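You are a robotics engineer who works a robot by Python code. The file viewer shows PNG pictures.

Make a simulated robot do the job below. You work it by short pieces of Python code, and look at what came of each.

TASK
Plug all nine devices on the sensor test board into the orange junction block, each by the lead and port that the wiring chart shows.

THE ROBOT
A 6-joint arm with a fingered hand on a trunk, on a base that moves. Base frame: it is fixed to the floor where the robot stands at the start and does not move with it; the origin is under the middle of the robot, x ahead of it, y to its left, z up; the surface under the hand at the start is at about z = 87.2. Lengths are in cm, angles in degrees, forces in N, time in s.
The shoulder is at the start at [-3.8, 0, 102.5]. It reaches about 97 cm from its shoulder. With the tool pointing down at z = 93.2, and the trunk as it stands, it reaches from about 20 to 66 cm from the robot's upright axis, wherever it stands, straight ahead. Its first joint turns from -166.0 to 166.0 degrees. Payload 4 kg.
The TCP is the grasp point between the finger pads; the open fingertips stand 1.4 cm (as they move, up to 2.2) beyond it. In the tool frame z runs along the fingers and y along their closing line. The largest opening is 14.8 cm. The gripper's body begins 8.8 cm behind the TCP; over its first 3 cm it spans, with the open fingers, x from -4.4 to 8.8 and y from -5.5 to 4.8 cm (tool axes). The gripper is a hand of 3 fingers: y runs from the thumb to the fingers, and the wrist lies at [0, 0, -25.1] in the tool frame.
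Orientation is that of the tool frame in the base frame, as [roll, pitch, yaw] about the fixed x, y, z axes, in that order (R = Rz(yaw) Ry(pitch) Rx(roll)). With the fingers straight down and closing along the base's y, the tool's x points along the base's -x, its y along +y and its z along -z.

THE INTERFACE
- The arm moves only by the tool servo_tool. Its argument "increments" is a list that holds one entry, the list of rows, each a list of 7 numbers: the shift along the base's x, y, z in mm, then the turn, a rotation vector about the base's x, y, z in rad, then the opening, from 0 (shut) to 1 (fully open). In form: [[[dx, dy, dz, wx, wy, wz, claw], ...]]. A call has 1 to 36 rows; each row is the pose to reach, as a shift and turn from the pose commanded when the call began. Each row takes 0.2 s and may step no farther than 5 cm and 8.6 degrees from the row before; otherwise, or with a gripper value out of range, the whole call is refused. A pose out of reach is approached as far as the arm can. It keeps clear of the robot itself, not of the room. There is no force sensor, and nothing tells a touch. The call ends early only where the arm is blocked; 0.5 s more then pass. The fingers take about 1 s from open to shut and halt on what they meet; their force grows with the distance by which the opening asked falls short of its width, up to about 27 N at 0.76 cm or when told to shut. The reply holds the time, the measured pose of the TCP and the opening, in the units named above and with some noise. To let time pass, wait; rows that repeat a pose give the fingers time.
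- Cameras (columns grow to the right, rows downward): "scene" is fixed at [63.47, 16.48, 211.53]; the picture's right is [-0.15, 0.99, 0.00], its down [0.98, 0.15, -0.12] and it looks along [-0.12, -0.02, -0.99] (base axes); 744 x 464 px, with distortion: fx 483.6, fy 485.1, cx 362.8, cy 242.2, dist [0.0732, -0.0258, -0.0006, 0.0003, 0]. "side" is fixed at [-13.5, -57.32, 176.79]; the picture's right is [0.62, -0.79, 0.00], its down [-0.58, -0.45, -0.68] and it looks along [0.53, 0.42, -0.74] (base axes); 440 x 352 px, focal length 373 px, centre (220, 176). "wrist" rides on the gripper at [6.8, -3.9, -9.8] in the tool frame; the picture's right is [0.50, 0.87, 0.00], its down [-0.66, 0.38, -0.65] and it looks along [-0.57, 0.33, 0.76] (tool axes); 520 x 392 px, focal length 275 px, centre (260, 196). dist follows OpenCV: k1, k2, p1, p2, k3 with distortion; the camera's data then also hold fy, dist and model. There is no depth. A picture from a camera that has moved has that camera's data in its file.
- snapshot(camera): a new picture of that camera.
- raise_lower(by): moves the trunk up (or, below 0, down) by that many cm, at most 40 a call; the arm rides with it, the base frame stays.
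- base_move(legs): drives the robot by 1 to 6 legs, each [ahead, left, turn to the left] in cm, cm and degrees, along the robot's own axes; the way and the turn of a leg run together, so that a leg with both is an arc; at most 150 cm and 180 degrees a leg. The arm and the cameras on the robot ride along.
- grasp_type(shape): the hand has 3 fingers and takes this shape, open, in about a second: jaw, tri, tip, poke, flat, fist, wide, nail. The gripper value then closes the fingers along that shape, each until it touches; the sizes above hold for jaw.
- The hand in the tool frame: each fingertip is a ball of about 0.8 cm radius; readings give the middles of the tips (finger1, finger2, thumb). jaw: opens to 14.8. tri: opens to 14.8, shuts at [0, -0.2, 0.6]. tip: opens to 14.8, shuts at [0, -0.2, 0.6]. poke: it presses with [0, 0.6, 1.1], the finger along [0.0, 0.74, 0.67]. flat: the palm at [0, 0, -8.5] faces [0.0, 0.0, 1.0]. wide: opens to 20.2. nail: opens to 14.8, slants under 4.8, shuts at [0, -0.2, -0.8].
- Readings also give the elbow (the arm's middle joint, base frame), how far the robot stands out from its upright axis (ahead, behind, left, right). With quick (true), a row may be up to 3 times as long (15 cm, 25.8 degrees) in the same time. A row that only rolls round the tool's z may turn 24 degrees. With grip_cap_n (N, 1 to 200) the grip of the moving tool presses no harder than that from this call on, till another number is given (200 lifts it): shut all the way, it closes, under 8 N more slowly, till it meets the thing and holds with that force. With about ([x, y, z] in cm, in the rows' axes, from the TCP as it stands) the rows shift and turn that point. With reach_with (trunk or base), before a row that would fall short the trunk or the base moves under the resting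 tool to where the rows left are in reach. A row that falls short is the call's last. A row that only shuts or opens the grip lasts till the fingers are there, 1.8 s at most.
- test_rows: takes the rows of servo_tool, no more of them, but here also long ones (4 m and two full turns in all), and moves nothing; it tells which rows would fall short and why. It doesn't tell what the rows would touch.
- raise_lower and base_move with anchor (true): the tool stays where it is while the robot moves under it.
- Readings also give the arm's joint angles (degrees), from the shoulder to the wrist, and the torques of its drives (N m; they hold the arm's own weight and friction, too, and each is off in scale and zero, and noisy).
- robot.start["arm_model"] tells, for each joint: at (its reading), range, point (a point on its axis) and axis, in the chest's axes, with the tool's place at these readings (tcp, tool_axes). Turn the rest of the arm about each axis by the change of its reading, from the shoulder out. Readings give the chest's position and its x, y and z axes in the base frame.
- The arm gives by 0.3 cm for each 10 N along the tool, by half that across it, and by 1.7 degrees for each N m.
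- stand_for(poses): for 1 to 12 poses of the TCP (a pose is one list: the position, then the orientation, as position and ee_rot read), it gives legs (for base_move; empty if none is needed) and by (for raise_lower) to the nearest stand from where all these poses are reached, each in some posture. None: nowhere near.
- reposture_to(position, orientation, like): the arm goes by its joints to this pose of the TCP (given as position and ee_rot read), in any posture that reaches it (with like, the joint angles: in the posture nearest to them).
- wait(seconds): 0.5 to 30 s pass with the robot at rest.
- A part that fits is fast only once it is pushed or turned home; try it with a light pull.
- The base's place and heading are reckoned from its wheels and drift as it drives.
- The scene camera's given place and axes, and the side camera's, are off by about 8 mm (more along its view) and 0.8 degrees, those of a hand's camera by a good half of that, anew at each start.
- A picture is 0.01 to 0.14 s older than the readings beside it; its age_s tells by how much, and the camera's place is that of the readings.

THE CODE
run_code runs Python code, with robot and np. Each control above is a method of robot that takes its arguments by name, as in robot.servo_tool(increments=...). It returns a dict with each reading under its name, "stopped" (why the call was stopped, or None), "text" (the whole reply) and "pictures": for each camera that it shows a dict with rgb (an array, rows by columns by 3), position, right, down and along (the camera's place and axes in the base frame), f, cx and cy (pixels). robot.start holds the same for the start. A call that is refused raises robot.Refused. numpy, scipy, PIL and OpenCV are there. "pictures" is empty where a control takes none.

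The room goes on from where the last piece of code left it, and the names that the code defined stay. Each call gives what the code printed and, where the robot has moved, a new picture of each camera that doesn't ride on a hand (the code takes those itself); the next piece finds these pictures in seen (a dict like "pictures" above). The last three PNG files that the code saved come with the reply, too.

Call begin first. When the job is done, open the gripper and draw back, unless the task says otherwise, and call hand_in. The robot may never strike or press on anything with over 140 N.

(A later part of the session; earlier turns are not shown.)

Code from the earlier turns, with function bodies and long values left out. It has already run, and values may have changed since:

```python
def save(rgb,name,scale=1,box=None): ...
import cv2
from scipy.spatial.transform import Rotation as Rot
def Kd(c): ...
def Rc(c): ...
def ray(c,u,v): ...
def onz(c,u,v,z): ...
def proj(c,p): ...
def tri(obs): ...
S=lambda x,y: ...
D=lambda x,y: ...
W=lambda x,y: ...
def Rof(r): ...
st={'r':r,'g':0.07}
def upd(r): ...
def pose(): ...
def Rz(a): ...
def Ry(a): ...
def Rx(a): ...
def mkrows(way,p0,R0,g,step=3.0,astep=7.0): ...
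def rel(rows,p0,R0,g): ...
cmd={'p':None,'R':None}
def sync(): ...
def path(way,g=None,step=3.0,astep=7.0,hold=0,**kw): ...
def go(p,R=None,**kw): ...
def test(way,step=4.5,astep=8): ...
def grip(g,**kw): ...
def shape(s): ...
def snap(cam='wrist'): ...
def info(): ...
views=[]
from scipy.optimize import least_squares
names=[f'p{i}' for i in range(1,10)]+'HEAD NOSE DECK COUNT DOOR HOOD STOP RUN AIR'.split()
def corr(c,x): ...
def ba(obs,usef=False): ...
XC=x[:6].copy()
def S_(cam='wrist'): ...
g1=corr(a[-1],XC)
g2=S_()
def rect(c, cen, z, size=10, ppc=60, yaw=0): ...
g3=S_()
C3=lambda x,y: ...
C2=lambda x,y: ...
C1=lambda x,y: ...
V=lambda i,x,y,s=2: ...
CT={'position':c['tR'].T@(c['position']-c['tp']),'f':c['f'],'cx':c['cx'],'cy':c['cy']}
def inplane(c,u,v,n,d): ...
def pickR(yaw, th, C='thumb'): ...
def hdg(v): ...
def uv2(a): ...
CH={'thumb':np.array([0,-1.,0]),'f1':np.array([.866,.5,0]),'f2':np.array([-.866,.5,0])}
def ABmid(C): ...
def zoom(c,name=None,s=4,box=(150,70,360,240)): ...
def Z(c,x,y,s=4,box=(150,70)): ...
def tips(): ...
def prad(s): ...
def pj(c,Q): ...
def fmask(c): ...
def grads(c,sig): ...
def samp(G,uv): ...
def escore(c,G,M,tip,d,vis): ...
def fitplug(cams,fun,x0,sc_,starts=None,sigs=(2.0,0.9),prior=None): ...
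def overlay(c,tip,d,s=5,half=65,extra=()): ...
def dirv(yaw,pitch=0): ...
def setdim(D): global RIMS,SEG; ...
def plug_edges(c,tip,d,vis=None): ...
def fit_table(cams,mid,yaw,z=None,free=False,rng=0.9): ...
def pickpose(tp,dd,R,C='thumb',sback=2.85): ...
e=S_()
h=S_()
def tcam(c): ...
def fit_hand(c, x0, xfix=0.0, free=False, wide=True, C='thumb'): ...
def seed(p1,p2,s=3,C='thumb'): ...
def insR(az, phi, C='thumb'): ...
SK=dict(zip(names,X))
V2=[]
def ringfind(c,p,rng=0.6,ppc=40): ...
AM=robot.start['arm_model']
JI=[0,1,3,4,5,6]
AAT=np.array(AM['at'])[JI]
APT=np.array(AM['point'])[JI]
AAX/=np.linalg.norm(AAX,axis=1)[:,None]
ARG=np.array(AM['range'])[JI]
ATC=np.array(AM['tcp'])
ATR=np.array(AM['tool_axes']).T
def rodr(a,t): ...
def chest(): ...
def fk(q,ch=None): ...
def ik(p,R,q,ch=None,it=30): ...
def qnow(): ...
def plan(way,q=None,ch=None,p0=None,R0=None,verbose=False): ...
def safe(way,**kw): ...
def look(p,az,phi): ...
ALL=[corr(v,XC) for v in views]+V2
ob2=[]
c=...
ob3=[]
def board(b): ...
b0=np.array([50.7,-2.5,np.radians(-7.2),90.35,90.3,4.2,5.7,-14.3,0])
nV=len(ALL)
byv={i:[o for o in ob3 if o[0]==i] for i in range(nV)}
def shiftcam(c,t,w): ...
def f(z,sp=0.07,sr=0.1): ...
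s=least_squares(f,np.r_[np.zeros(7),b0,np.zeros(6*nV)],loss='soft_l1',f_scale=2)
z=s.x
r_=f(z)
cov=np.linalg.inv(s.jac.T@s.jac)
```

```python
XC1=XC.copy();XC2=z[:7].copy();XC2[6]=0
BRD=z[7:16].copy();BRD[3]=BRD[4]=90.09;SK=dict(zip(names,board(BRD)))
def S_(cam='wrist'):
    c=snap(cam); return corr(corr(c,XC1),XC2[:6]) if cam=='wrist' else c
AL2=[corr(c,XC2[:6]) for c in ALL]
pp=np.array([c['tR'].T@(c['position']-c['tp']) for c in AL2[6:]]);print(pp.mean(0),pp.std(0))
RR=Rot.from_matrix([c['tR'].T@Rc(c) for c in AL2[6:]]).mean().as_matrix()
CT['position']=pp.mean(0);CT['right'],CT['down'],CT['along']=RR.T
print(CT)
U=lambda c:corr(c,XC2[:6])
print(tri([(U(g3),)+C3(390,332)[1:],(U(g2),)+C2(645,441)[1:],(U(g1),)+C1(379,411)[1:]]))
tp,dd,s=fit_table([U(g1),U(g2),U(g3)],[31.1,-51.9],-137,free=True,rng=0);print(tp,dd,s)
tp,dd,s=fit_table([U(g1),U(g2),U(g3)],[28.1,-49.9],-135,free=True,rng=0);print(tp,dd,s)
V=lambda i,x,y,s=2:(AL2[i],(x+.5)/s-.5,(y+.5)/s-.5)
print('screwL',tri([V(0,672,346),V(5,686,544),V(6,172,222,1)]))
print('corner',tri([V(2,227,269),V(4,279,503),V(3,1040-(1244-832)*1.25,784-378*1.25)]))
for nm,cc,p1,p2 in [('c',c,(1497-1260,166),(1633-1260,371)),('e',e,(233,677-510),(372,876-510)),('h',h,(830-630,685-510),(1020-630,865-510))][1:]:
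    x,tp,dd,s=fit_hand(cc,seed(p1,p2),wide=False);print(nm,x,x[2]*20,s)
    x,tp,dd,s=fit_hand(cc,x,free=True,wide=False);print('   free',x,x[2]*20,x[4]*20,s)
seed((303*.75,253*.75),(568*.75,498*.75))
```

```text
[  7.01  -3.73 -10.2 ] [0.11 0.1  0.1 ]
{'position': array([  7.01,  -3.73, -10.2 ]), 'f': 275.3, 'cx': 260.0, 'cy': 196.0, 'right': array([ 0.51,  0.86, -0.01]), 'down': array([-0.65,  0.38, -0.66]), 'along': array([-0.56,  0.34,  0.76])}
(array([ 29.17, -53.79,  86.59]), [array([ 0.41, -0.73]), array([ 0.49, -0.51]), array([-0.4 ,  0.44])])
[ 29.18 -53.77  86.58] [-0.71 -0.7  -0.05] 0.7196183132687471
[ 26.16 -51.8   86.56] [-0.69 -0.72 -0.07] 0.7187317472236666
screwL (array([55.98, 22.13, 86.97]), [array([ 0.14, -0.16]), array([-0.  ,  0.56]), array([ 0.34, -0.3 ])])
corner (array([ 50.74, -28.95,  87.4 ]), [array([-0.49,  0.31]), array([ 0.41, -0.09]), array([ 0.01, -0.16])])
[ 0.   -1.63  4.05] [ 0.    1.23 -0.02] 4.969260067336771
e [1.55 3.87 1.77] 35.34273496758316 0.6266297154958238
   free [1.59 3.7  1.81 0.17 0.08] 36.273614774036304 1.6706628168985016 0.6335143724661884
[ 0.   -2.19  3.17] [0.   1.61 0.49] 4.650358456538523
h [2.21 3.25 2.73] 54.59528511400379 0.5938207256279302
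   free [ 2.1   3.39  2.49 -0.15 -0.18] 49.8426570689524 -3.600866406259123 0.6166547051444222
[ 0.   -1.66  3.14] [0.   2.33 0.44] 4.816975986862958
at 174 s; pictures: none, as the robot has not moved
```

```python
ZT=86.02;ZB=87.05
def settle(): upd(robot.wait(seconds=0.5))
def pickpose(tp,dd,R,C='thumb',sback=2.7):
    gp=tp-dd*sback; gp[2]+=0.40
    return gp-R@(-0.35*CH[C]+[0,0,0.42])
PK={}
def hover(mid,yaw,z=None,th=50,C='thumb',via=(),h=4.5,rng=1.2):
    z=ZT+0.65 if z is None else z
    R=pickR(yaw,th,C);tp=np.r_[mid[:2],z]+2.7*uv2(yaw);p=pickpose(tp,uv2(yaw),R,C)
    safe(list(via)+[(p+[0,0,h+2],R),(p+[0,0,h],R)],g=0.45,hold=2,grip_cap_n=10);settle();c=S_()
    tp,dd,s=fit_table([c],mid,yaw,z,rng=rng);print('hover',tp,hdg(dd),round(s,2))
    PK.update(tp=tp,dd=dd,z=z,th=th,C=C,c0=c,s=s)
    return overlay(c,tp,dd,s=3,half=80)
def descend(g=0.17):
    tp,dd,z,th,C=[PK[k] for k in ('tp','dd','z','th','C')]
    R=pickR(hdg(dd),th,C);p=pickpose(tp,dd,R,C)
    safe([(p+[0,0,3],R)],g=g,hold=2);go(p+[0,0,2.0],R,hold=2,step=1);c=S_()
    tp,dd,s=fit_table([c],tp-2.7*dd,hdg(dd),z,rng=0.3);print('2cm',tp,hdg(dd),round(s,2))
    R=pickR(hdg(dd),th,C);p=pickpose(tp,dd,R,C)
    go(p+[0,0,1.8],R);go(p+[0,0,0.6],R,hold=2,step=0.5);c=S_()
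    tp,dd,s=fit_table([c],tp-2.7*dd,hdg(dd),z,rng=0.9);print('low',tp,hdg(dd),round(s,2),'off',pickpose(tp,dd,R,C)-p,st['r']['fingertips'])
    PK.update(tp=tp,dd=dd,p=p,R=R,c1=c)
    return overlay(c,tp,dd,s=3,half=80)
def close(cap=10,fix=True):
    tp,dd,C,R=[PK[k] for k in ('tp','dd','C','R')]
    p=pickpose(tp,dd,R,C) if fix else PK['p']
    go(p+[0,0,0.55],R,hold=1,step=0.5)
    go(p+[0,0,0.25],R,g=0.10,hold=2,grip_cap_n=cap)
    go(p+[0,0,0.0],R,g=0.0,hold=4);print(st['r']['fingertips'])
    go(p+[0,0,2.0],R,step=0.6,hold=2);print(st['r']['fingertips'],st['r']['grip_width'])
    return S_()
def inhand(c,x0=None,C=None,quiet=False):
    C=C or PK['C']
    if x0 is None:
        best=None
        for a0 in (35,45):
            for sb in (2.6,3.2):
                t=np.radians(a0);x0=[-0.35+sb*np.sin(t)-0.5*np.cos(t),0.42+sb*np.cos(t)+0.5*np.sin(t),a0/20]
                o=fit_hand(c,x0,wide=False,C=C)
                if best is None or o[3]>best[3]: best=o
        o2=fit_hand(c,best[0],wide=True,C=C)
        if o2[3]>best[3]: best=o2
    else: best=fit_hand(c,x0,wide=False,C=C)
    x,tp,dd,s=best;PK.update(hx=x,htp=tp,hd=dd)
    ft=np.array(st['r']['fingertips']);ab=np.delete(ft,{'f1':0,'f2':1,'thumb':2}[C],0).mean(0)
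    al=(tp-ab)@dd
    if not quiet: print('inhand',x[:2],'phi %.1f'%(x[2]*20),'score %.2f'%s,'along %.2f perp %.2f'%(al,np.linalg.norm(tp-ab-al*dd)))
    return overlay(tcam(c),tp,dd,s=4,half=60)
safe([(cmd['p']+[0,0,6],pickR(-100,0)),([38,-30,102],pickR(-130,0))])
i1=hover([31,-52],-135)
i2=descend()
save(np.hstack([i1,i2]),'v0.png')
```

```text
Traceback (most recent call last):
  File "code33", line 50, in <module>
    safe([(cmd['p']+[0,0,6],pickR(-100,0)),([38,-30,102],pickR(-130,0))])
    ~~~~^^^^^^^^^^^^^^^^^^^^^^^^^^^^^^^^^^^^^^^^^^^^^^^^^^^^^^^^^^^^^^^^^
  File "code30", line 36, in safe
    if bad: raise RuntimeError('plan: '+bad)
            ^^^^^^^^^^^^^^^^^^^^^^^^^^^^^^^^
RuntimeError: plan: limit [ -6.53  34.13  61.74 -20.39  96.46 173.27]
at 174 s; pictures: none, as the robot has not moved
```

```python
def decomp(R):
    zt=R[:,2];ax=np.cross([0,0,-1.],zt);n=np.linalg.norm(ax);sw=ax/n*np.arctan2(n,-zt[2]) if n>1e-9 else np.zeros(3)
    R0=Rot.from_rotvec(-sw).as_matrix()@R
    return hdg(-R0[:,1]),sw   # heading of thumb, swing
def comp(psi,sw): return Rot.from_rotvec(sw).as_matrix()@pickR(psi,0)
def routes(pts,R,p0=None,R0=None,q0=None,ch=None,dips=(1.0,0.5,0.0),rot=(0,1)):
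    # move along the polyline pts while turning to R; rot = share of the way in which it turns
    p0=cmd['p'] if p0 is None else p0;R0=cmd['R'] if R0 is None else R0
    a0,s0=decomp(R0);a1,s1=decomp(R);d=(a1-a0+180)%360-180
    Pn=np.array([p0]+[np.array(p,float) for p in pts]);L=np.r_[0,np.cumsum(np.linalg.norm(np.diff(Pn,axis=0),axis=1)+1e-6)];L/=L[-1]
    out=[]
    for dd_ in (d,d-360*np.sign(d)):
        for dip in dips:
            ts=np.unique(np.r_[L,np.linspace(rot[0],rot[1],int(max(abs(dd_),np.degrees(np.linalg.norm(s1-s0)),20 if dip<1 else 0)/20)+3)])[1:]
            way=[]
            for t in ts:
                u=np.clip((t-rot[0])/(rot[1]-rot[0]),0,1);k=1-(1-dip)*np.sin(np.pi*u)
                way.append((np.array([np.interp(t,L,Pn[:,j]) for j in range(3)]),comp(a0+dd_*u,(s0+(s1-s0)*u)*k)))
            bad,Q=plan(way,q0,ch,p0,R0)
            if not bad and Q[:,4].min()<10 and Q[-1,4]>10 and Q[0,4]>10: bad='singular'
            if not bad: return way,Q,dd_
            out.append(bad)
    return None,out,None
def route(pts,R,rot=(0,1),**kw):
    way,Q,d=routes(pts,R,rot=rot)
    if way is None: raise RuntimeError('no route '+str(Q))
    return path(way,**kw)
def hover(mid,yaw,z=None,th=50,C='thumb',via=(),h=4.5,rng=1.2):
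    z=ZT+0.65 if z is None else z
    R=pickR(yaw,th,C);tp=np.r_[mid[:2],z]+2.7*uv2(yaw);p=pickpose(tp,uv2(yaw),R,C)
    route(list(via)+[p+[0,0,h+4]],R,g=0.45,grip_cap_n=10);safe([(p+[0,0,h],R)],hold=2);settle();c=S_()
    tp,dd,s=fit_table([c],mid,yaw,z,rng=rng);print('hover',tp,hdg(dd),round(s,2),qnow())
    PK.update(tp=tp,dd=dd,z=z,th=th,C=C,c0=c,s=s)
    return overlay(c,tp,dd,s=3,half=80)
route([cmd['p']+[0,0,6],[38,-30,102]],pickR(-135,0))
i1=hover([31,-52],-135)
i2=descend()
save(np.hstack([i1,i2]),'v0.png')
```

```text
hover [ 28.66 -54.44  86.67] -134.62758187750453 0.76 [ 39.5  40.8  74.2 -46.2  70.6 -62.6]
2cm [ 28.57 -54.5   86.67] -134.5416003576968 0.72
low [ 28.7  -54.51  86.67] -135.4941048450105 0.72 off [ 0.17 -0.04  0.  ] [[1.59, 0.65, 0.46], [-1.72, 0.98, 0.57], [0.0, -2.12, 0.6]]
at 187 s; pictures: scene, side, v0.png
```

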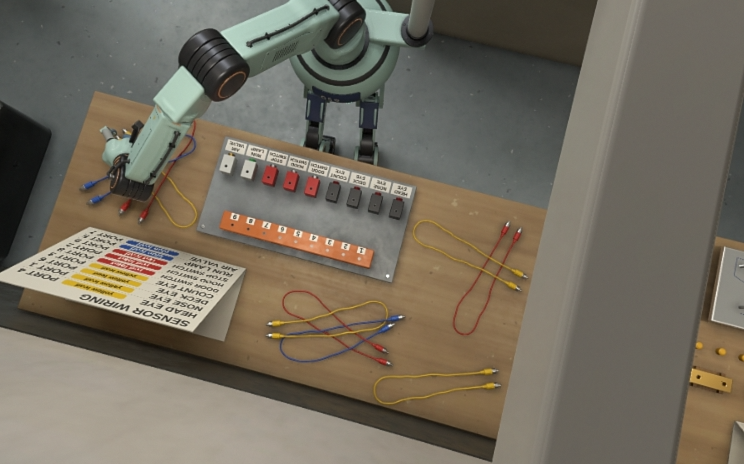

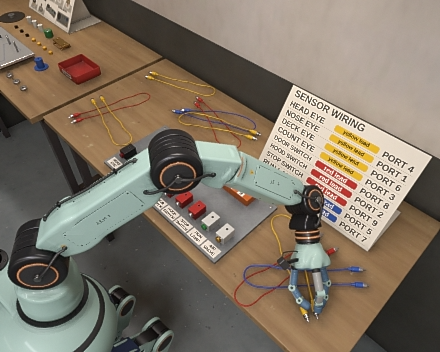

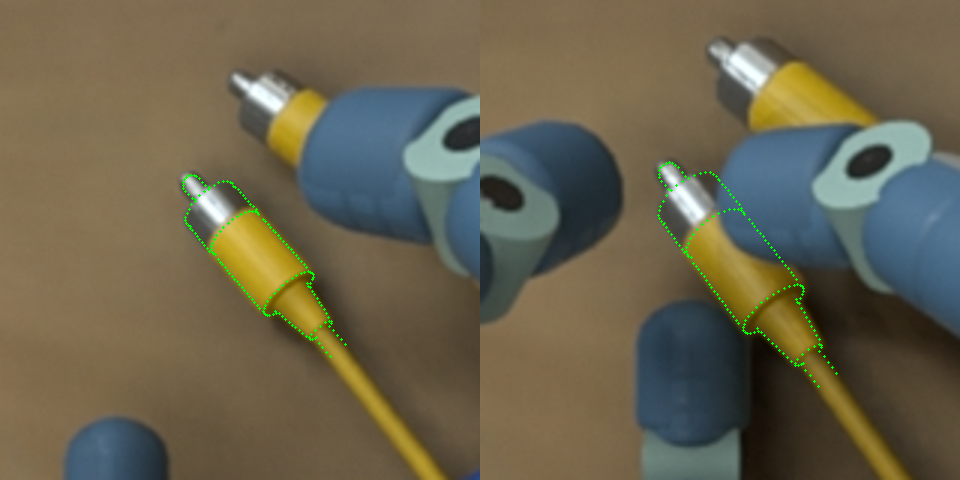

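```python
c=close(10)
i1=inhand(c)
save(np.hstack([i1,zoom(c,s=3,box=(140,70,360,230))]),'v0.png')
```

```text
[[1.01, 0.29, 0.48], [-1.16, 0.27, 0.49], [-0.01, -0.39, 0.47]]
[[1.01, 0.29, 0.48], [-1.06, 0.47, 0.51], [0.01, -0.24, 0.47]] 0.32
inhand [1.07 3.3 ] phi 44.3 score 0.60 along 3.02 perp 0.92
at 193 s; pictures: scene, side, v0.png
```

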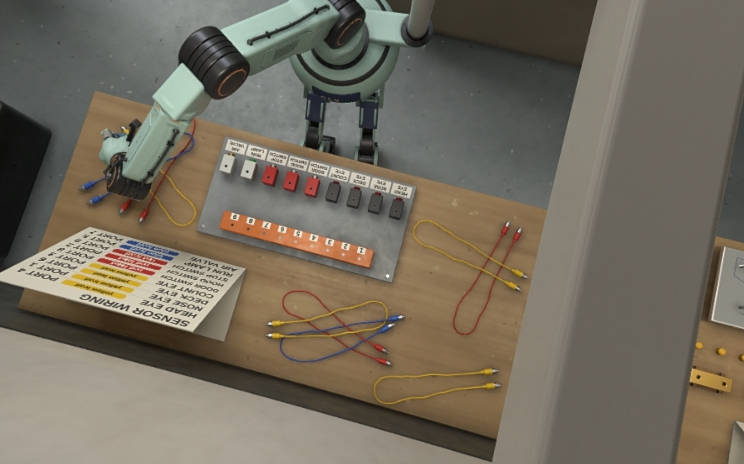

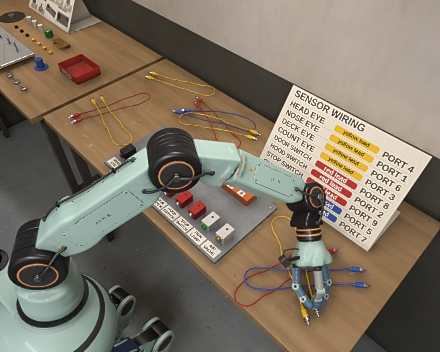

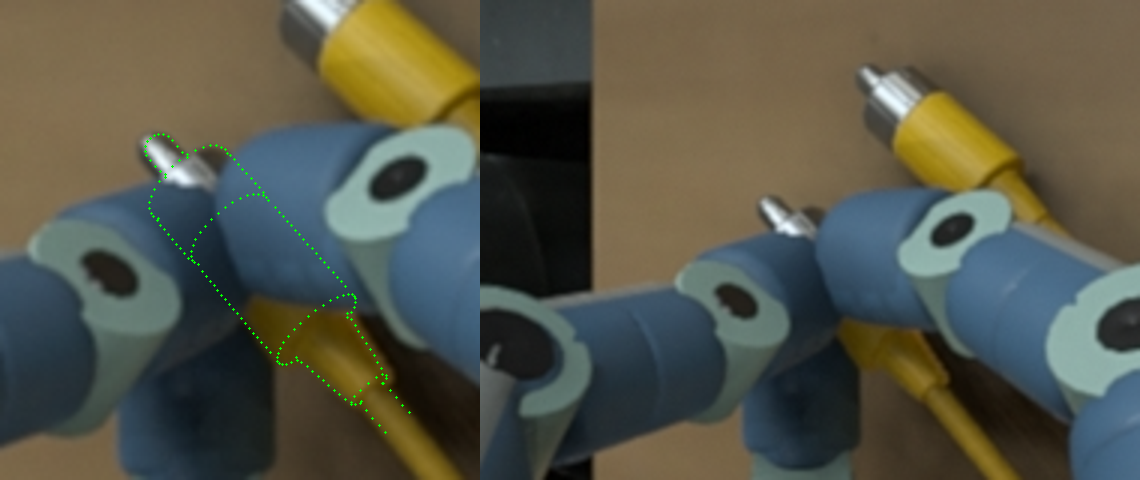

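```python
def vertR(az,hd=None,C=None):
    hd=PK['hd'] if hd is None else hd;C=C or PK['C']
    phi=np.degrees(np.arctan2(hd@CH[C],hd[2]));R=insR(az,phi,C)
    v=R@hd;ax=np.cross(v,[0,0,-1.]);return Rot.from_rotvec(ax).as_matrix()@R
R=vertR(-150)
tgt=np.array([32.5,-50,ZT])
route([cmd['p']+[0,0,3],tgt+[0,0,3]-R@PK['htp']],R,hold=2,step=2,astep=6);print(qnow(),st['r']['fingertips'])
c=S_();i1=inhand(c,PK['hx'])
save(np.hstack([i1,cv2.resize(c['rgb'],(637,480))]),'v0.png')
```

```text
[  73.1   45.8   70.9   53.8   81.  -123.6] [[0.71, 0.35, 0.63], [-0.62, 0.52, 0.57], [0.04, -0.21, 0.56]]
inhand [0.88 3.39] phi 41.8 score 0.28 along 2.96 perp 0.88
at 197 s; pictures: scene, side, v0.png
```

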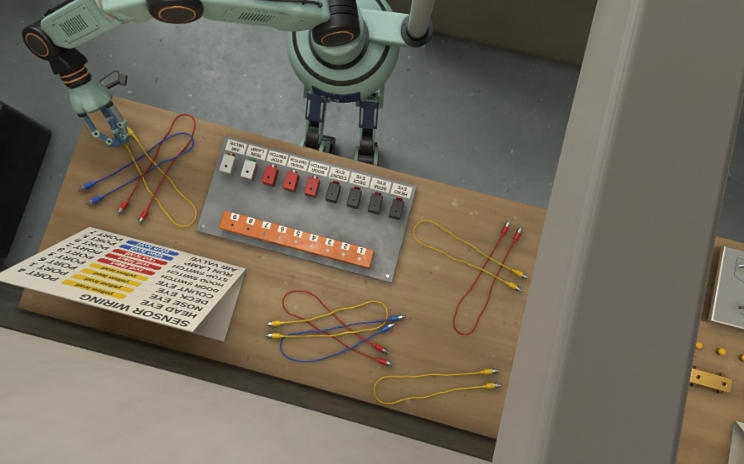

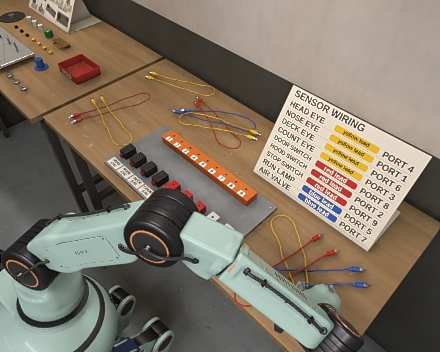

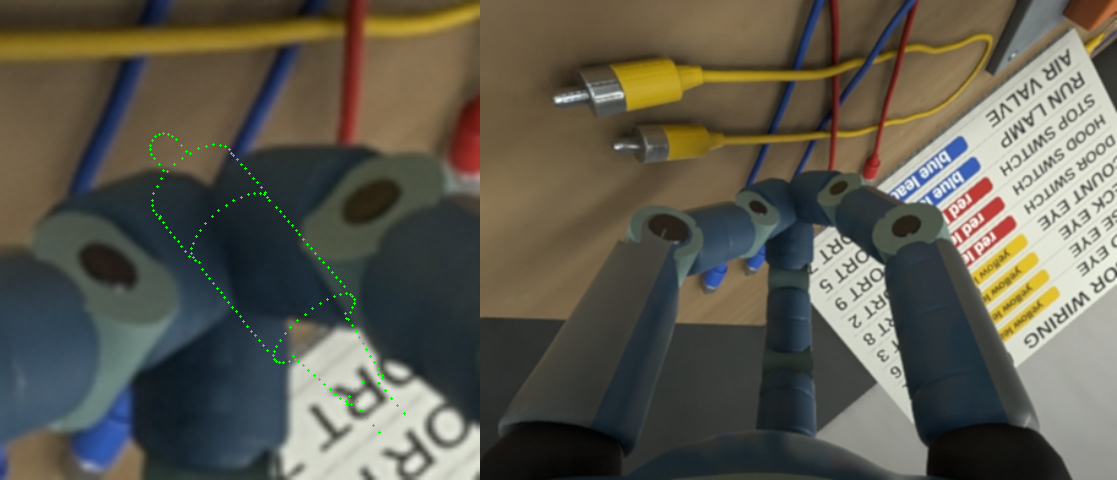

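```python
route([cmd['p']+[0,0,4]],pickR(-135,0),g=0.45)
i1=hover([31,-52],-135)
i2=descend()
def close(cap=10,fix=True,deep=0.45):
    tp,dd,C,R=[PK[k] for k in ('tp','dd','C','R')]
    p=pickpose(tp,dd,R,C) if fix else PK['p']
    go(p+[0,0,0.55],R,hold=1,step=0.5)
    go(p+[0,0,0.55-deep],R,hold=1,step=0.5);print(st['r']['fingertips'],tips()[:,2])
    go(p+[0,0,0.25-deep],R,g=0.10,hold=2,grip_cap_n=cap);print(st['r']['fingertips'],tips()[:,2])
    go(p+[0,0,0.0-deep],R,g=0.0,hold=4);print(st['r']['fingertips'],tips()[:,2]);PK['c2']=S_()
    go(p+[0,0,2.0],R,step=0.6,hold=2);print(st['r']['fingertips'],st['r']['grip_width'])
    return S_()
c=close(10,deep=0.5)
i3=inhand(PK['c2']);i4=inhand(c)
upd(robot.wait(seconds=6));c=S_();i5=inhand(c,PK['hx']);print(st['r']['fingertips'])
save(np.vstack([np.hstack([i1,i2,i2*0]),np.hstack([i3,i4,i5])]),'v0.png')
```

```text
hover [ 28.23 -53.46  86.67] -142.82753220102222 0.73 [ 39.4  40.5  74.6 -46.2  70.3 -62.5]
2cm [ 28.13 -53.39  86.67] -142.80653373760518 0.73
low [ 28.2  -53.28  86.67] -143.5618848996466 0.73 off [0.09 0.09 0.  ] [[1.78, 0.98, 0.61], [-1.7, 0.94, 0.65], [-0.02, -2.09, 0.62]]
[[1.85, 0.87, 0.5], [-1.68, 0.9, 0.61], [-0.02, -2.09, 0.62]] [86.92 86.83 89.11]
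[[1.38, 0.45, 0.58], [-1.38, 0.59, 0.57], [0.03, -1.51, 0.59]] [86.94 86.85 88.44]
[[1.26, 0.3, 0.51], [-1.2, 0.42, 0.54], [0.04, -1.04, 0.59]] [87.   86.9  87.98]
[[1.05, 0.19, 0.38], [-0.99, 0.38, 0.4], [0.0, -0.39, 0.25]] 0.72
inhand [1.03 3.27] phi 33.3 score 0.67 along 3.13 perp 0.48
inhand [1.32 2.94] phi 54.6 score 0.61 along 2.78 perp 1.15
inhand [0.85 2.55] phi 74.9 score 0.59 along 1.75 perp 1.53
[[0.7, 0.45, 0.56], [-0.59, 0.44, 0.67], [-0.01, -0.41, 0.57]]
at 221 s; pictures: scene, side, v0.png
```

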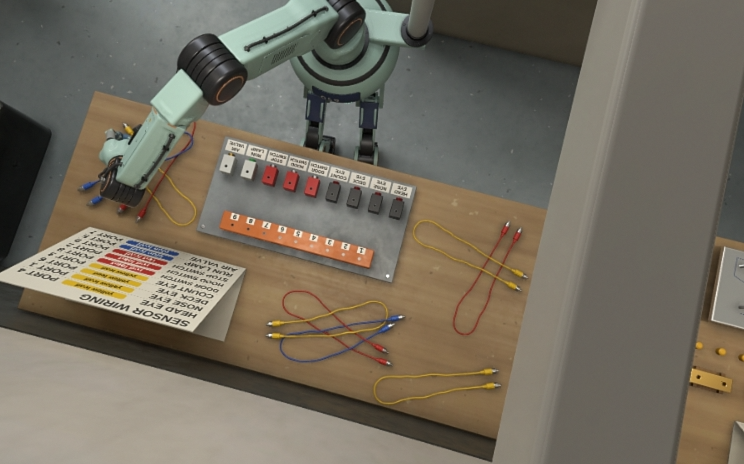

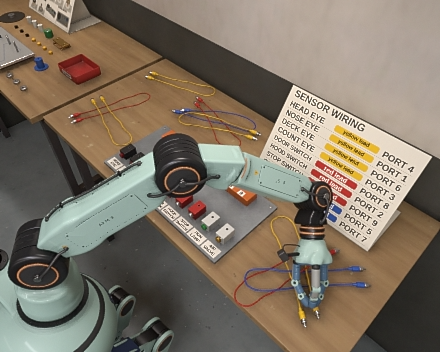

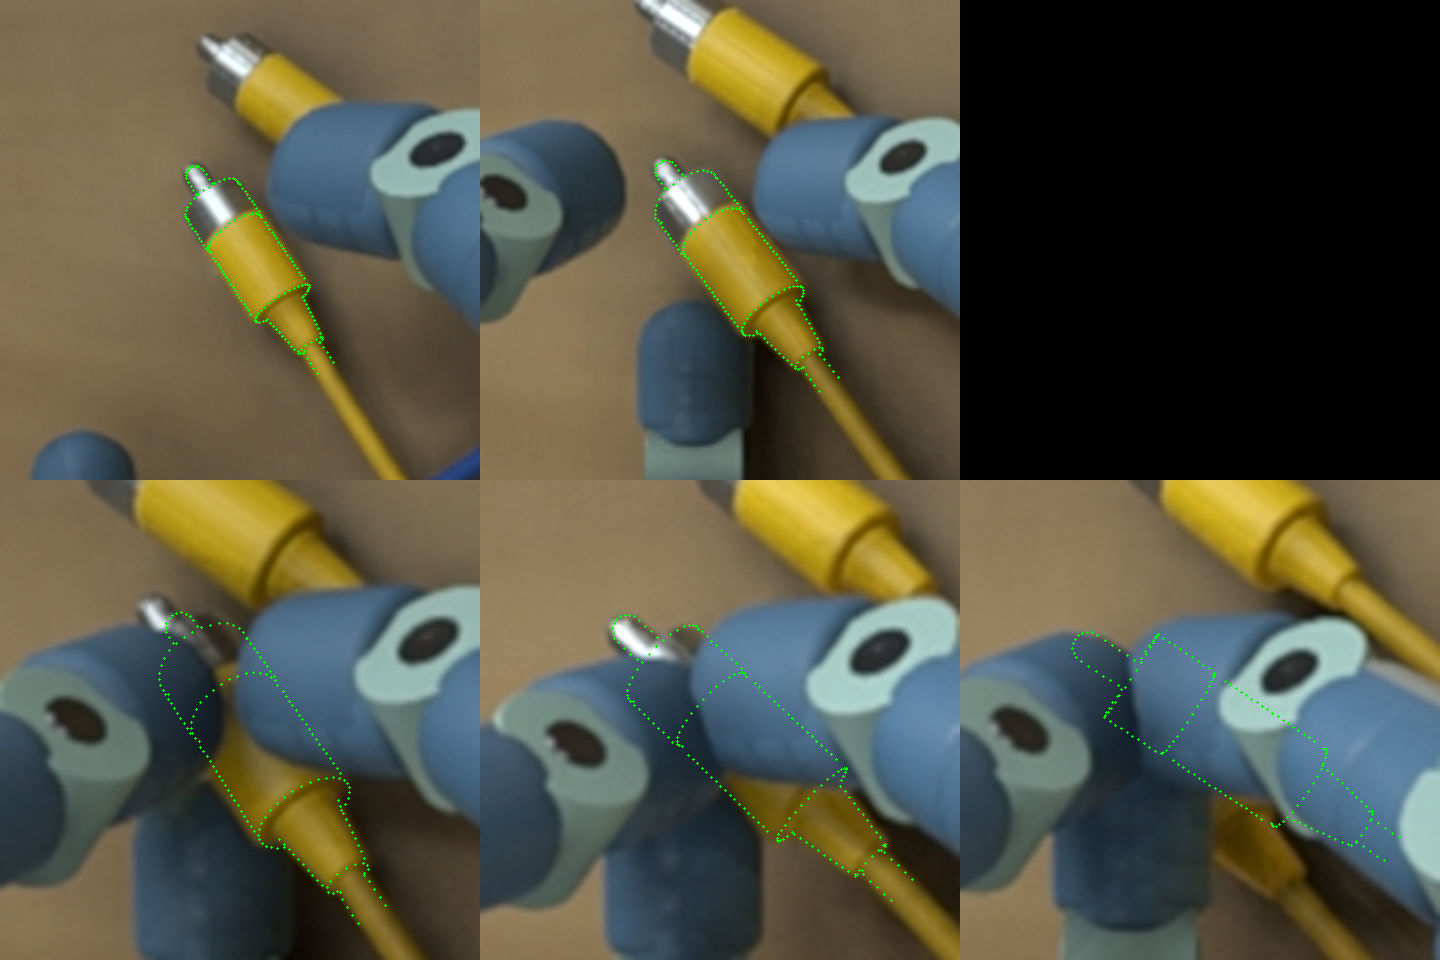

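```python
def pickR2(yaw,th,U='f1',gam=30):
    # gam=30: thumb level with the tool axis at the side, U high in front, the other finger low behind
    R=pickR(yaw,th,U)
    for sg in (1,-1):
        Q=R@Rz(sg*gam)
        if (Q@CH['thumb'])[2]>(R@CH['thumb'])[2]-1e-9: return Q
grip(0.3);go(cmd['p']+[0,0,4])
R=pickR2(-140,35)
print(R@np.array([CH['f1'],CH['f2'],CH['thumb']]).T)
route([[30.5,-51.5,92]],R,g=0.45,hold=2);settle();c=S_()
tp,dd,s=fit_table([c],[30.3,-51.7],-142,rng=1.5);print(tp,hdg(dd),s,qnow())
save(np.hstack([overlay(c,tp,dd,s=3,half=80),cv2.resize(c['rgb'],(637,480))]),'v0.png')
```

```text
[[-0.86  0.22  0.64]
 [-0.07  0.84 -0.77]
 [ 0.5  -0.5   0.  ]]
[ 28.74 -54.79  86.67] -135.47602344648067 0.6567433008356882 [  44.7   38.5   72.   -29.4   68.4 -161.7]
at 227 s; pictures: scene, side, v0.png
```

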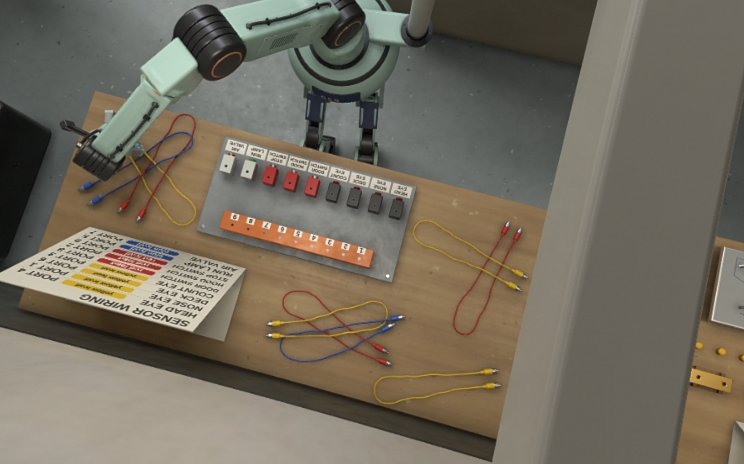

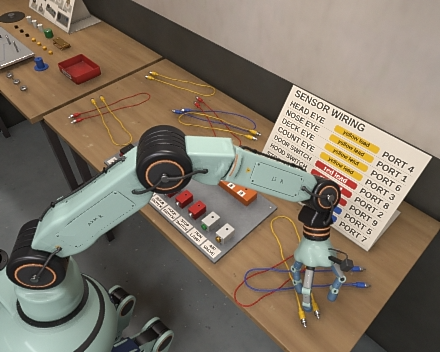

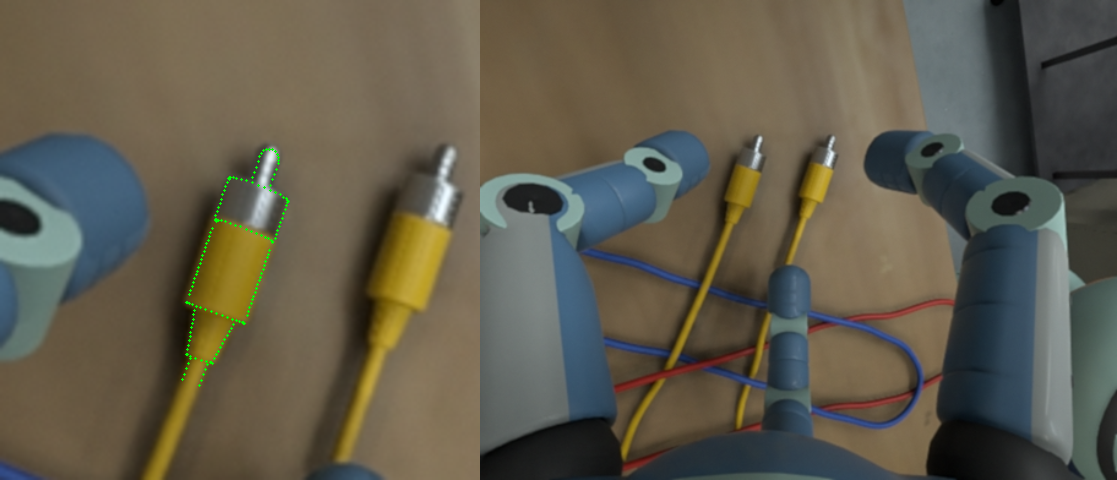

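```python
R=pickR2(hdg(dd),35)
gp=tp-2.5*dd;gp[2]=ZT+0.85
p=gp-R@np.array([0,-0.5,0.58])
def pr(): print(np.round(pose()[0]-cmd['p'],2),st['r']['fingertips'],tips()[:,2]-ZT,st['r']['joint torques'][1:5],st['r']['grip_width'])
safe([(p+[0,0,3],R)],g=0.21,hold=2)
ims=[]
go(p+[0,0,1.3],R,hold=2,step=0.6);pr();ims.append(S_())
go(p+[0,0,1.0],R,hold=2,step=0.6);pr()
go(p+[0,0,0.7],R,hold=2,step=0.6);pr()
go(p+[0,0,0.4],R,hold=2,step=0.6);pr();ims.append(S_())
save(np.hstack([zoom(i,s=3) for i in ims]),'v0.png')
```

```text
[-0.16  0.12  0.03] [[2.02, 1.21, 0.57], [-1.99, 1.2, 0.63], [0.02, -2.29, 0.66]] [3.35 1.   2.13] [-27.92, 0.98, -3.88, -0.62] 3.06
[0.09 0.13 0.06] [[2.02, 1.21, 0.57], [-1.93, 1.17, 0.48], [-0.08, -2.46, 0.51]] [3.07 0.89 1.93] [-27.8, 0.55, -3.15, -0.53] 3.11
[-0.18  0.15  0.28] [[2.02, 1.21, 0.57], [-1.93, 1.17, 0.48], [-0.08, -2.46, 0.51]] [3.   0.82 1.84] [-25.24, 1.31, -2.26, -0.35] 3.16
[0.02 0.17 0.44] [[2.02, 1.21, 0.57], [-1.72, 1.09, 0.5], [-0.08, -2.46, 0.51]] [2.85 0.78 1.7 ] [-21.54, 0.81, -1.42, 0.35] 3.07
at 232 s; pictures: scene, side, v0.png
```

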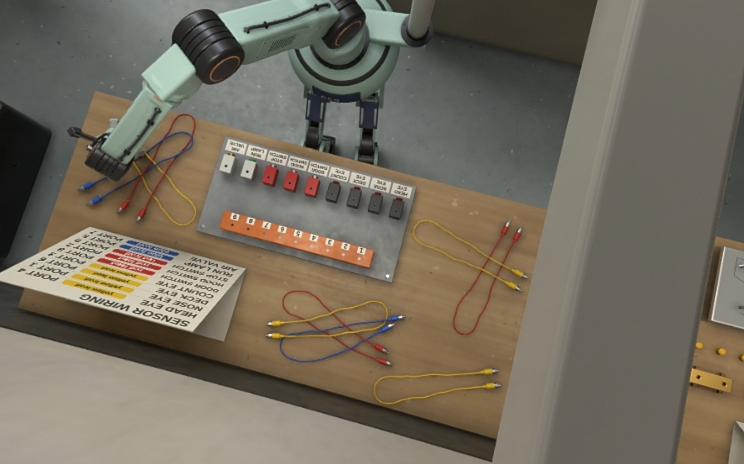

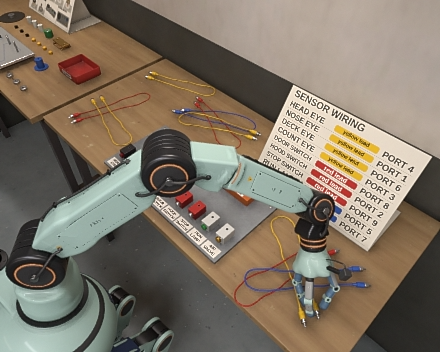

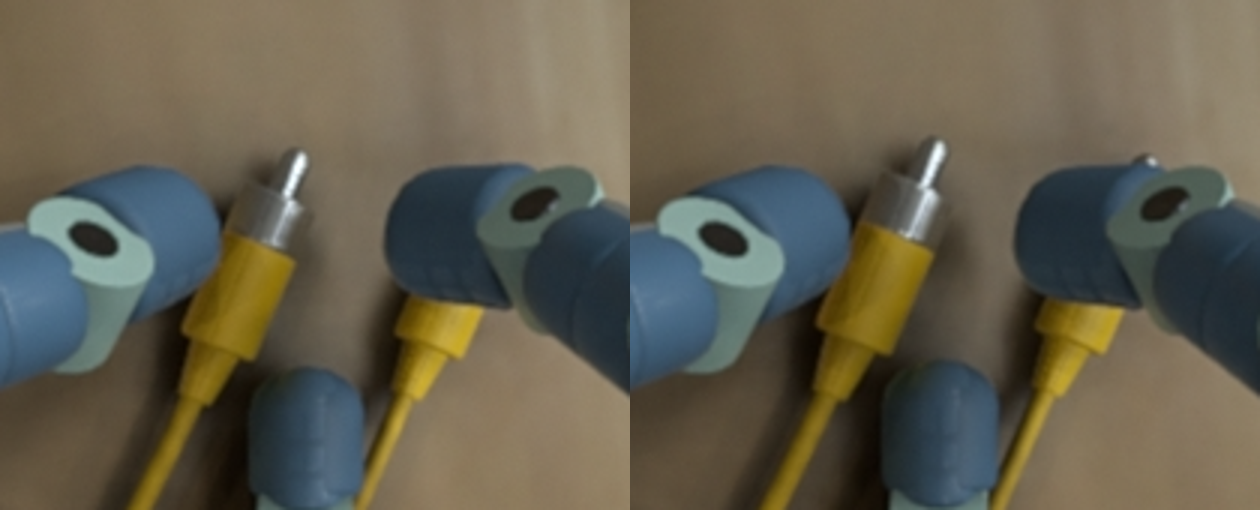

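```python
go(p+[0,0,4],R,step=1)
R=pickR2(hdg(dd),0.001); R=pickR(hdg(dd)+90,0)
print(R@np.array([CH['f1'],CH['f2'],CH['thumb']]).T)
route([[30.5,-52.5,91]],R)
shape('nail');grip(0.19);settle();c=S_()
tp,dd,s=fit_table([c],tp-2.7*dd,hdg(dd),rng=0.9);print(tp,hdg(dd),s,qnow(),st['r']['fingertips'])
R=pickR(hdg(dd)+90,0)
gp=tp-2.5*dd;gp[2]=ZT+0.8
p=gp-R@np.array([0,-0.5,-0.82])
ims=[c]
for dz in (1.5,0.6,0.3,0.15,0,-0.15):
    go(p+[0,0,dz],R,hold=2,step=0.8);pr()
ims.append(S_())
grip(0,grip_cap_n=5);pr();ims.append(S_())
go(p+[0,0,2],R,step=0.6,hold=2);pr();ims.append(S_())
upd(robot.wait(seconds=6));pr();ims.append(S_())
grip(0,grip_cap_n=15);upd(robot.wait(seconds=3));pr();ims.append(S_())
save(np.vstack([np.hstack([zoom(i,s=3,box=(160,100,340,260)) for i in ims[k:k+3]]) for k in (0,3)]),'v0.png')
```

```text
[[-0.97  0.27  0.7 ]
 [-0.25  0.96 -0.71]
 [ 0.    0.    0.  ]]
Traceback (most recent call last):
  File "code40", line 5, in <module>
    route([[30.5,-52.5,91]],R)
    ~~~~~^^^^^^^^^^^^^^^^^^^^^
  File "code34", line 27, in route
    if way is None: raise RuntimeError('no route '+str(Q))
                    ^^^^^^^^^^^^^^^^^^^^^^^^^^^^^^^^^^^^^^
RuntimeError: no route ['limit [  49.92   37.41   72.29  -16.97   62.73 -176.08]', 'limit [  49.62   37.37   72.43  -17.9    62.78 -175.34]', 'limit [  47.83   37.58   73.06  -23.26   63.12 -170.95]', 'limit [  49.92   37.41   72.29  -16.97   62.73 -176.08]', 'limit [  49.62   37.37   72.43  -17.9    62.78 -175.34]', 'limit [  47.83   37.58   73.06  -23.26   63.12 -170.95]']
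at 234 s; pictures: scene, side
```

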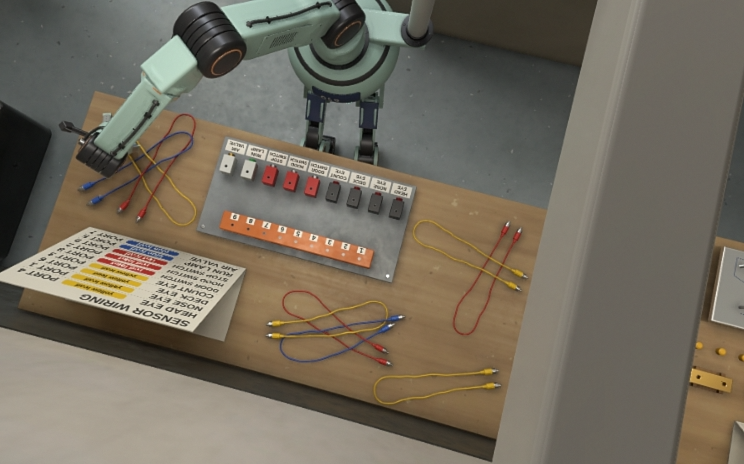

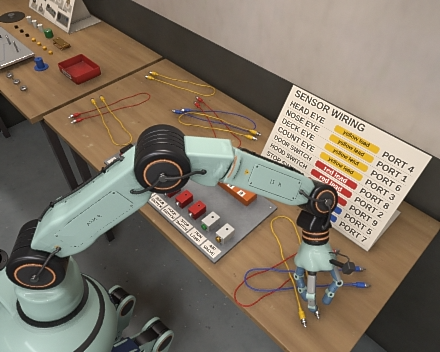

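```python
C='f1'
R=pickR(hdg(dd)+90,0,C)
route([[30.5,-52.5,91]],R)
shape('nail');grip(0.19);settle();c=S_()
tp,dd,s=fit_table([c],tp-2.7*dd,hdg(dd),rng=0.9);print(tp,hdg(dd),s,qnow(),st['r']['fingertips'])
R=pickR(hdg(dd)+90,0,C)
gp=tp-2.5*dd;gp[2]=ZT+0.8
p=gp-R@(0.5*CH[C]+np.array([0,0,-0.82]))
ims=[c]
for dz in (1.5,0.6,0.3,0.15,0,-0.15):
    go(p+[0,0,dz],R,hold=2,step=0.8);pr()
ims.append(S_())
grip(0,grip_cap_n=5);pr();ims.append(S_())
go(p+[0,0,2],R,step=0.6,hold=2);pr();ims.append(S_())
upd(robot.wait(seconds=6));pr();ims.append(S_())
grip(0,grip_cap_n=15);upd(robot.wait(seconds=3));pr();ims.append(S_())
save(np.vstack([np.hstack([zoom(i,s=3,box=(160,100,340,260)) for i in ims[k:k+3]]) for k in (0,3)]),'v0.png')
```

```text
[ 28.98 -54.71  86.67] -135.1767949066825 0.7512066438830433 [59.3 39.8 67.3 10.1 67.7 42.8] [[1.81, 1.17, -0.79], [-2.03, 1.09, -0.81], [-0.04, -2.2, -0.81]]
[-0.12  0.2  -0.07] [[1.81, 1.17, -0.79], [-2.03, 1.09, -0.81], [-0.04, -2.2, -0.81]] [2.19 2.22 2.22] [-29.34, 0.68, -3.41, -0.02] 2.87
[-0.02  0.1   0.03] [[1.81, 1.17, -0.79], [-2.03, 1.09, -0.81], [-0.04, -2.2, -0.81]] [1.39 1.42 1.42] [-28.72, 0.7, -3.28, -0.04] 2.87
[ 0.01  0.09 -0.04] [[1.81, 1.17, -0.79], [-2.03, 1.09, -0.81], [-0.04, -2.2, -0.81]] [1.02 1.05 1.05] [-28.94, 1.1, -3.13, -0.04] 2.87
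[-0.09  0.1   0.01] [[1.81, 1.17, -0.79], [-2.03, 1.09, -0.81], [-0.04, -2.2, -0.81]] [0.92 0.95 0.95] [-29.02, 1.14, -3.51, -0.02] 2.87
[ 0.   -0.08  0.09] [[1.81, 1.17, -0.79], [-2.03, 1.09, -0.81], [-0.04, -2.2, -0.81]] [0.85 0.88 0.88] [-28.76, 0.8, -3.15, 0.01] 2.87
[-0.08 -0.04  0.11] [[1.81, 1.17, -0.79], [-1.82, 1.07, -0.82], [-0.04, -2.2, -0.81]] [0.72 0.76 0.75] [-27.22, 0.6, -2.7, 0.06] 2.74
[-0.07 -0.04  0.07] [[1.49, 0.96, -0.78], [-1.25, 0.7, -0.91], [0.04, -1.64, -0.8]] [0.68 0.81 0.7 ] [-27.38, 0.98, -2.94, -0.04] 1.72
[-0.08  0.11 -0.04] [[1.48, 0.84, -0.78], [-1.22, 0.59, -0.97], [0.01, -1.6, -0.95]] [2.72 2.91 2.89] [-28.48, 0.73, -3.75, -0.07] 1.74
[-0.07  0.12 -0.05] [[1.52, 0.73, -0.87], [-1.33, 0.64, -0.91], [0.01, -1.6, -0.95]] [2.8  2.84 2.88] [-28.6, 1.16, -3.29, -0.03] 1.77
[-0.07  0.12 -0.05] [[1.41, 0.73, -1.04], [-0.94, 0.52, -0.98], [0.04, -1.35, -0.98]] [2.97 2.91 2.91] [-28.61, 0.9, -3.41, 0.0] 1.59
at 265 s; pictures: scene, side, v0.png
```

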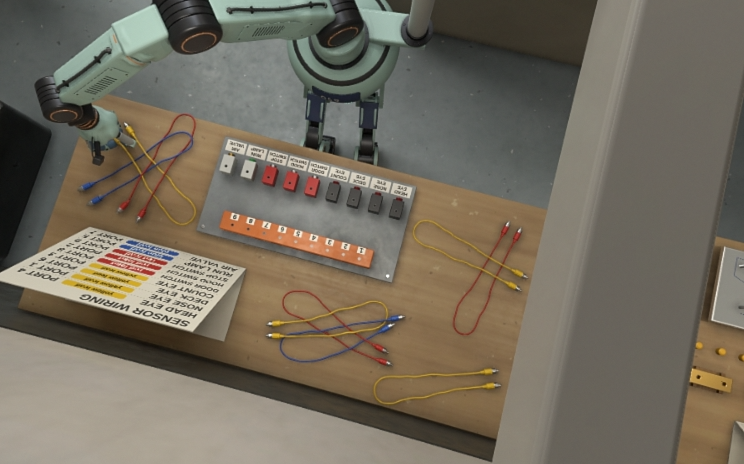

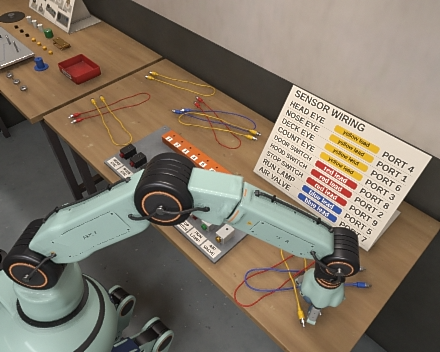

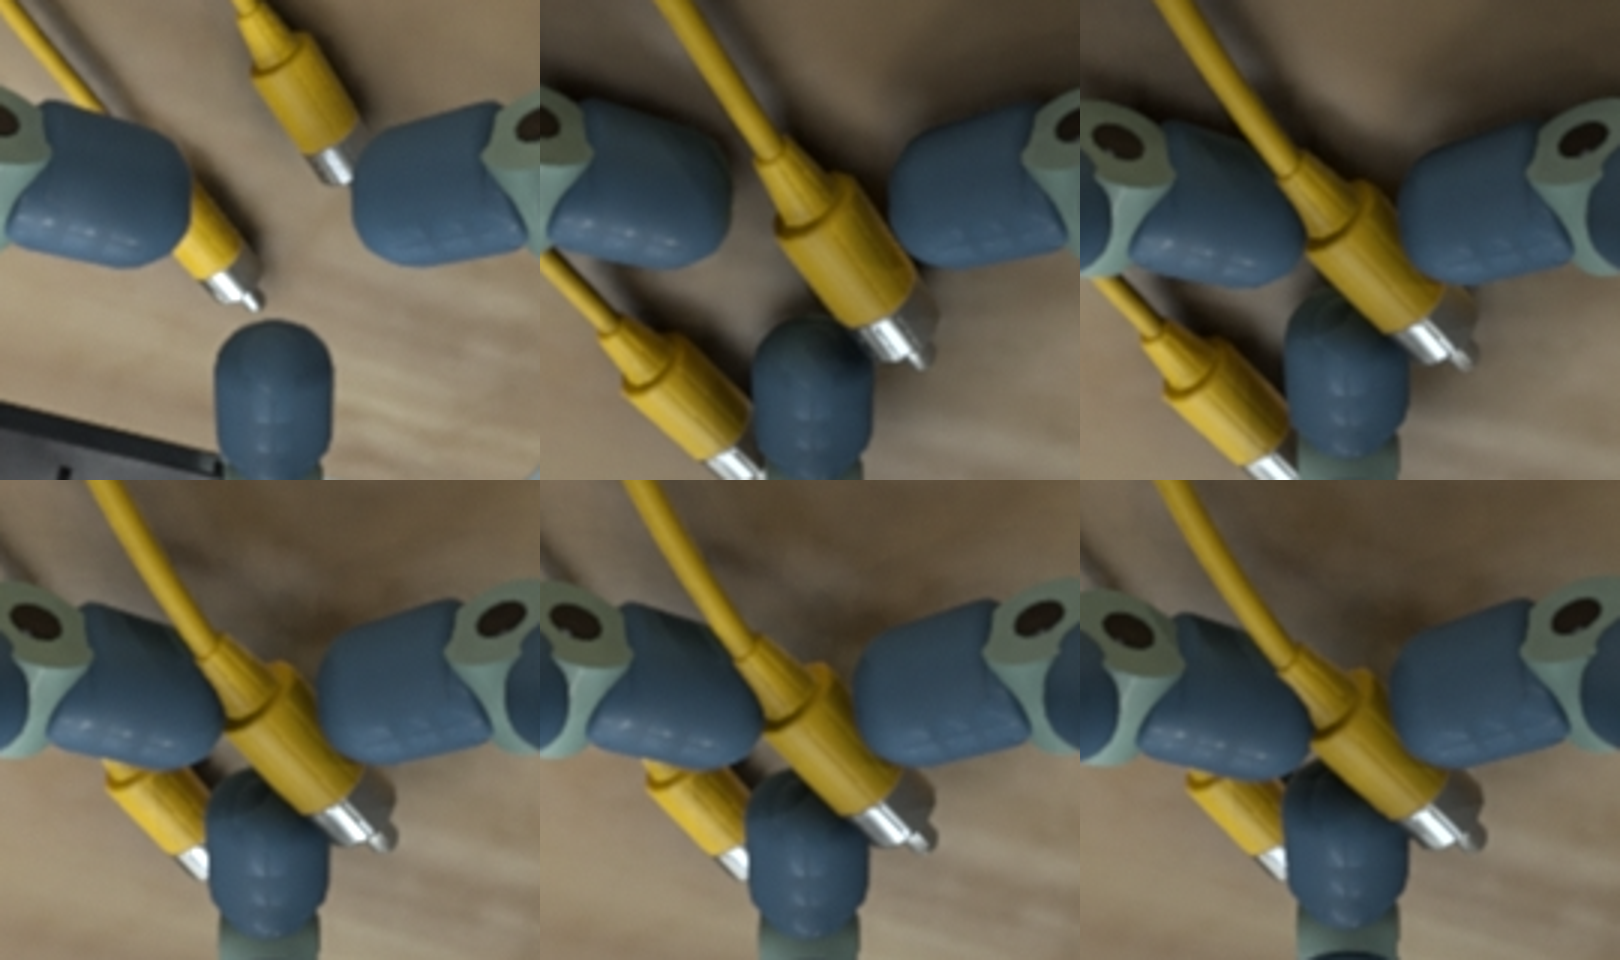

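```python
R0=cmd['R'].copy();p0=cmd['p']+R0@np.array([0,0,-0.9])
ax=np.cross([0,0,-1.],dd)
ims=[]
grip(0,grip_cap_n=1);upd(robot.wait(seconds=1));pr();ims.append(S_())
for th,h in [(20,1),(40,2.5),(55,4)]:
    R=Rot.from_rotvec(ax*np.radians(th)).as_matrix()@R0
    safe([(p0+[0,0,h]-R@np.array([0,0,-0.9]),R)],hold=3,astep=4);pr();ims.append(S_())
save(np.hstack([zoom(i,s=2,box=(140,60,360,280)) for i in ims]),'v0.png')
```

```text
[-0.07  0.12 -0.05] [[1.48, 0.87, -0.94], [-1.38, 0.8, -0.79], [-0.04, -1.67, -0.93]] [2.87 2.72 2.86] [-28.88, 1.01, -3.59, -0.06] 1.82
[ 0.11  0.06 -0.04] [[1.52, 0.92, -0.84], [-1.38, 0.8, -0.79], [-0.02, -1.83, -0.9]] [3.8 4.2 3.3] [-27.83, 1.07, -3.72, -0.36] 1.93
[-0.06  0.09  0.04] [[1.52, 0.92, -0.84], [-1.38, 0.8, -0.79], [-0.02, -1.83, -0.9]] [5.39 6.23 4.41] [-28.81, 0.82, -3.42, -0.86] 1.92
[-0.04  0.05  0.03] [[1.52, 0.92, -0.84], [-1.38, 0.8, -0.79], [-0.02, -1.83, -0.9]] [6.9  7.98 5.63] [-29.34, 1.18, -2.87, -0.94] 1.92
at 272 s; pictures: scene, side, v0.png
```

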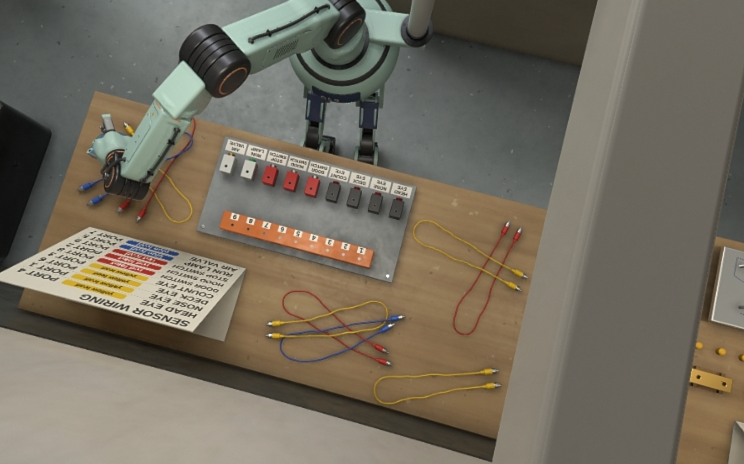

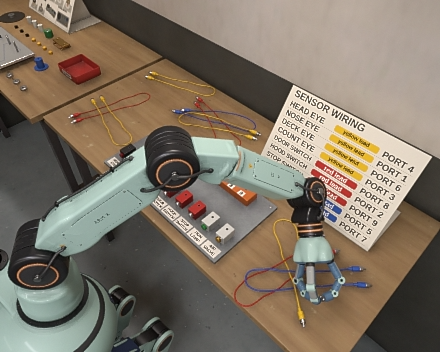

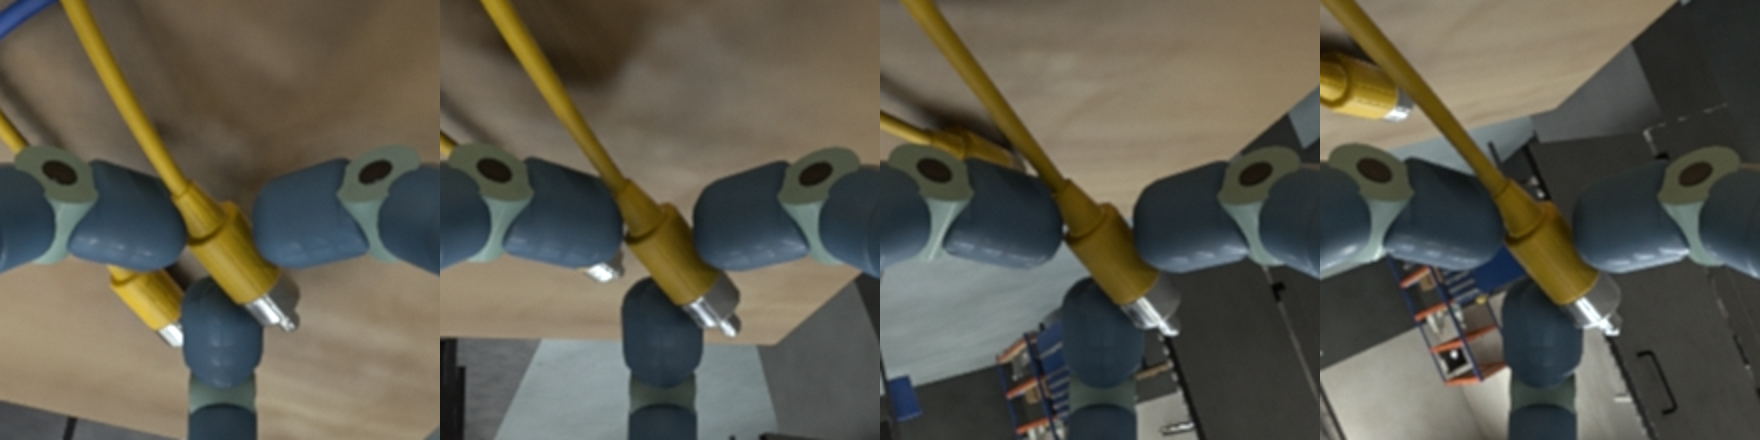

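```python
grip(0,grip_cap_n=6)
safe([(p0+[0,0,2]-R0@np.array([0,0,-0.9]),R0)],hold=2,astep=5);pr()
EY=np.array([-np.sin(BRD[2]),np.cos(BRD[2]),0]);EX=np.array([np.cos(BRD[2]),np.sin(BRD[2]),0]);BY=np.degrees(BRD[2])
def grid(im,size,ppc,stepc=1):
    im=im.copy();n=im.shape[0];c0=(n-1)/2
    for k in np.arange(-int(size/2),int(size/2)+1,stepc):
        for m in np.arange(-int(size/2),int(size/2)+1,stepc):
            cv2.circle(im,(int(round(c0+k*ppc)),int(round(c0+m*ppc))),2 if (k or m) else 4,(0,255,0),-1)
    return im
save(np.hstack([grid(rect(AL2[i],SK[n],90.09,10,50,BY),10,50) for i,n in [(2,'p9'),(0,'p1'),(4,'AIR')]]),'v0.png')
```

```text
[-0.1   0.13  0.14] [[1.39, 0.79, -0.9], [-1.06, 0.77, -0.83], [0.0, -1.54, -0.88]] [5.02 4.95 5.  ] [-27.86, 1.24, -3.88, -0.07] 1.59
at 276 s; pictures: scene, side, v0.png
```

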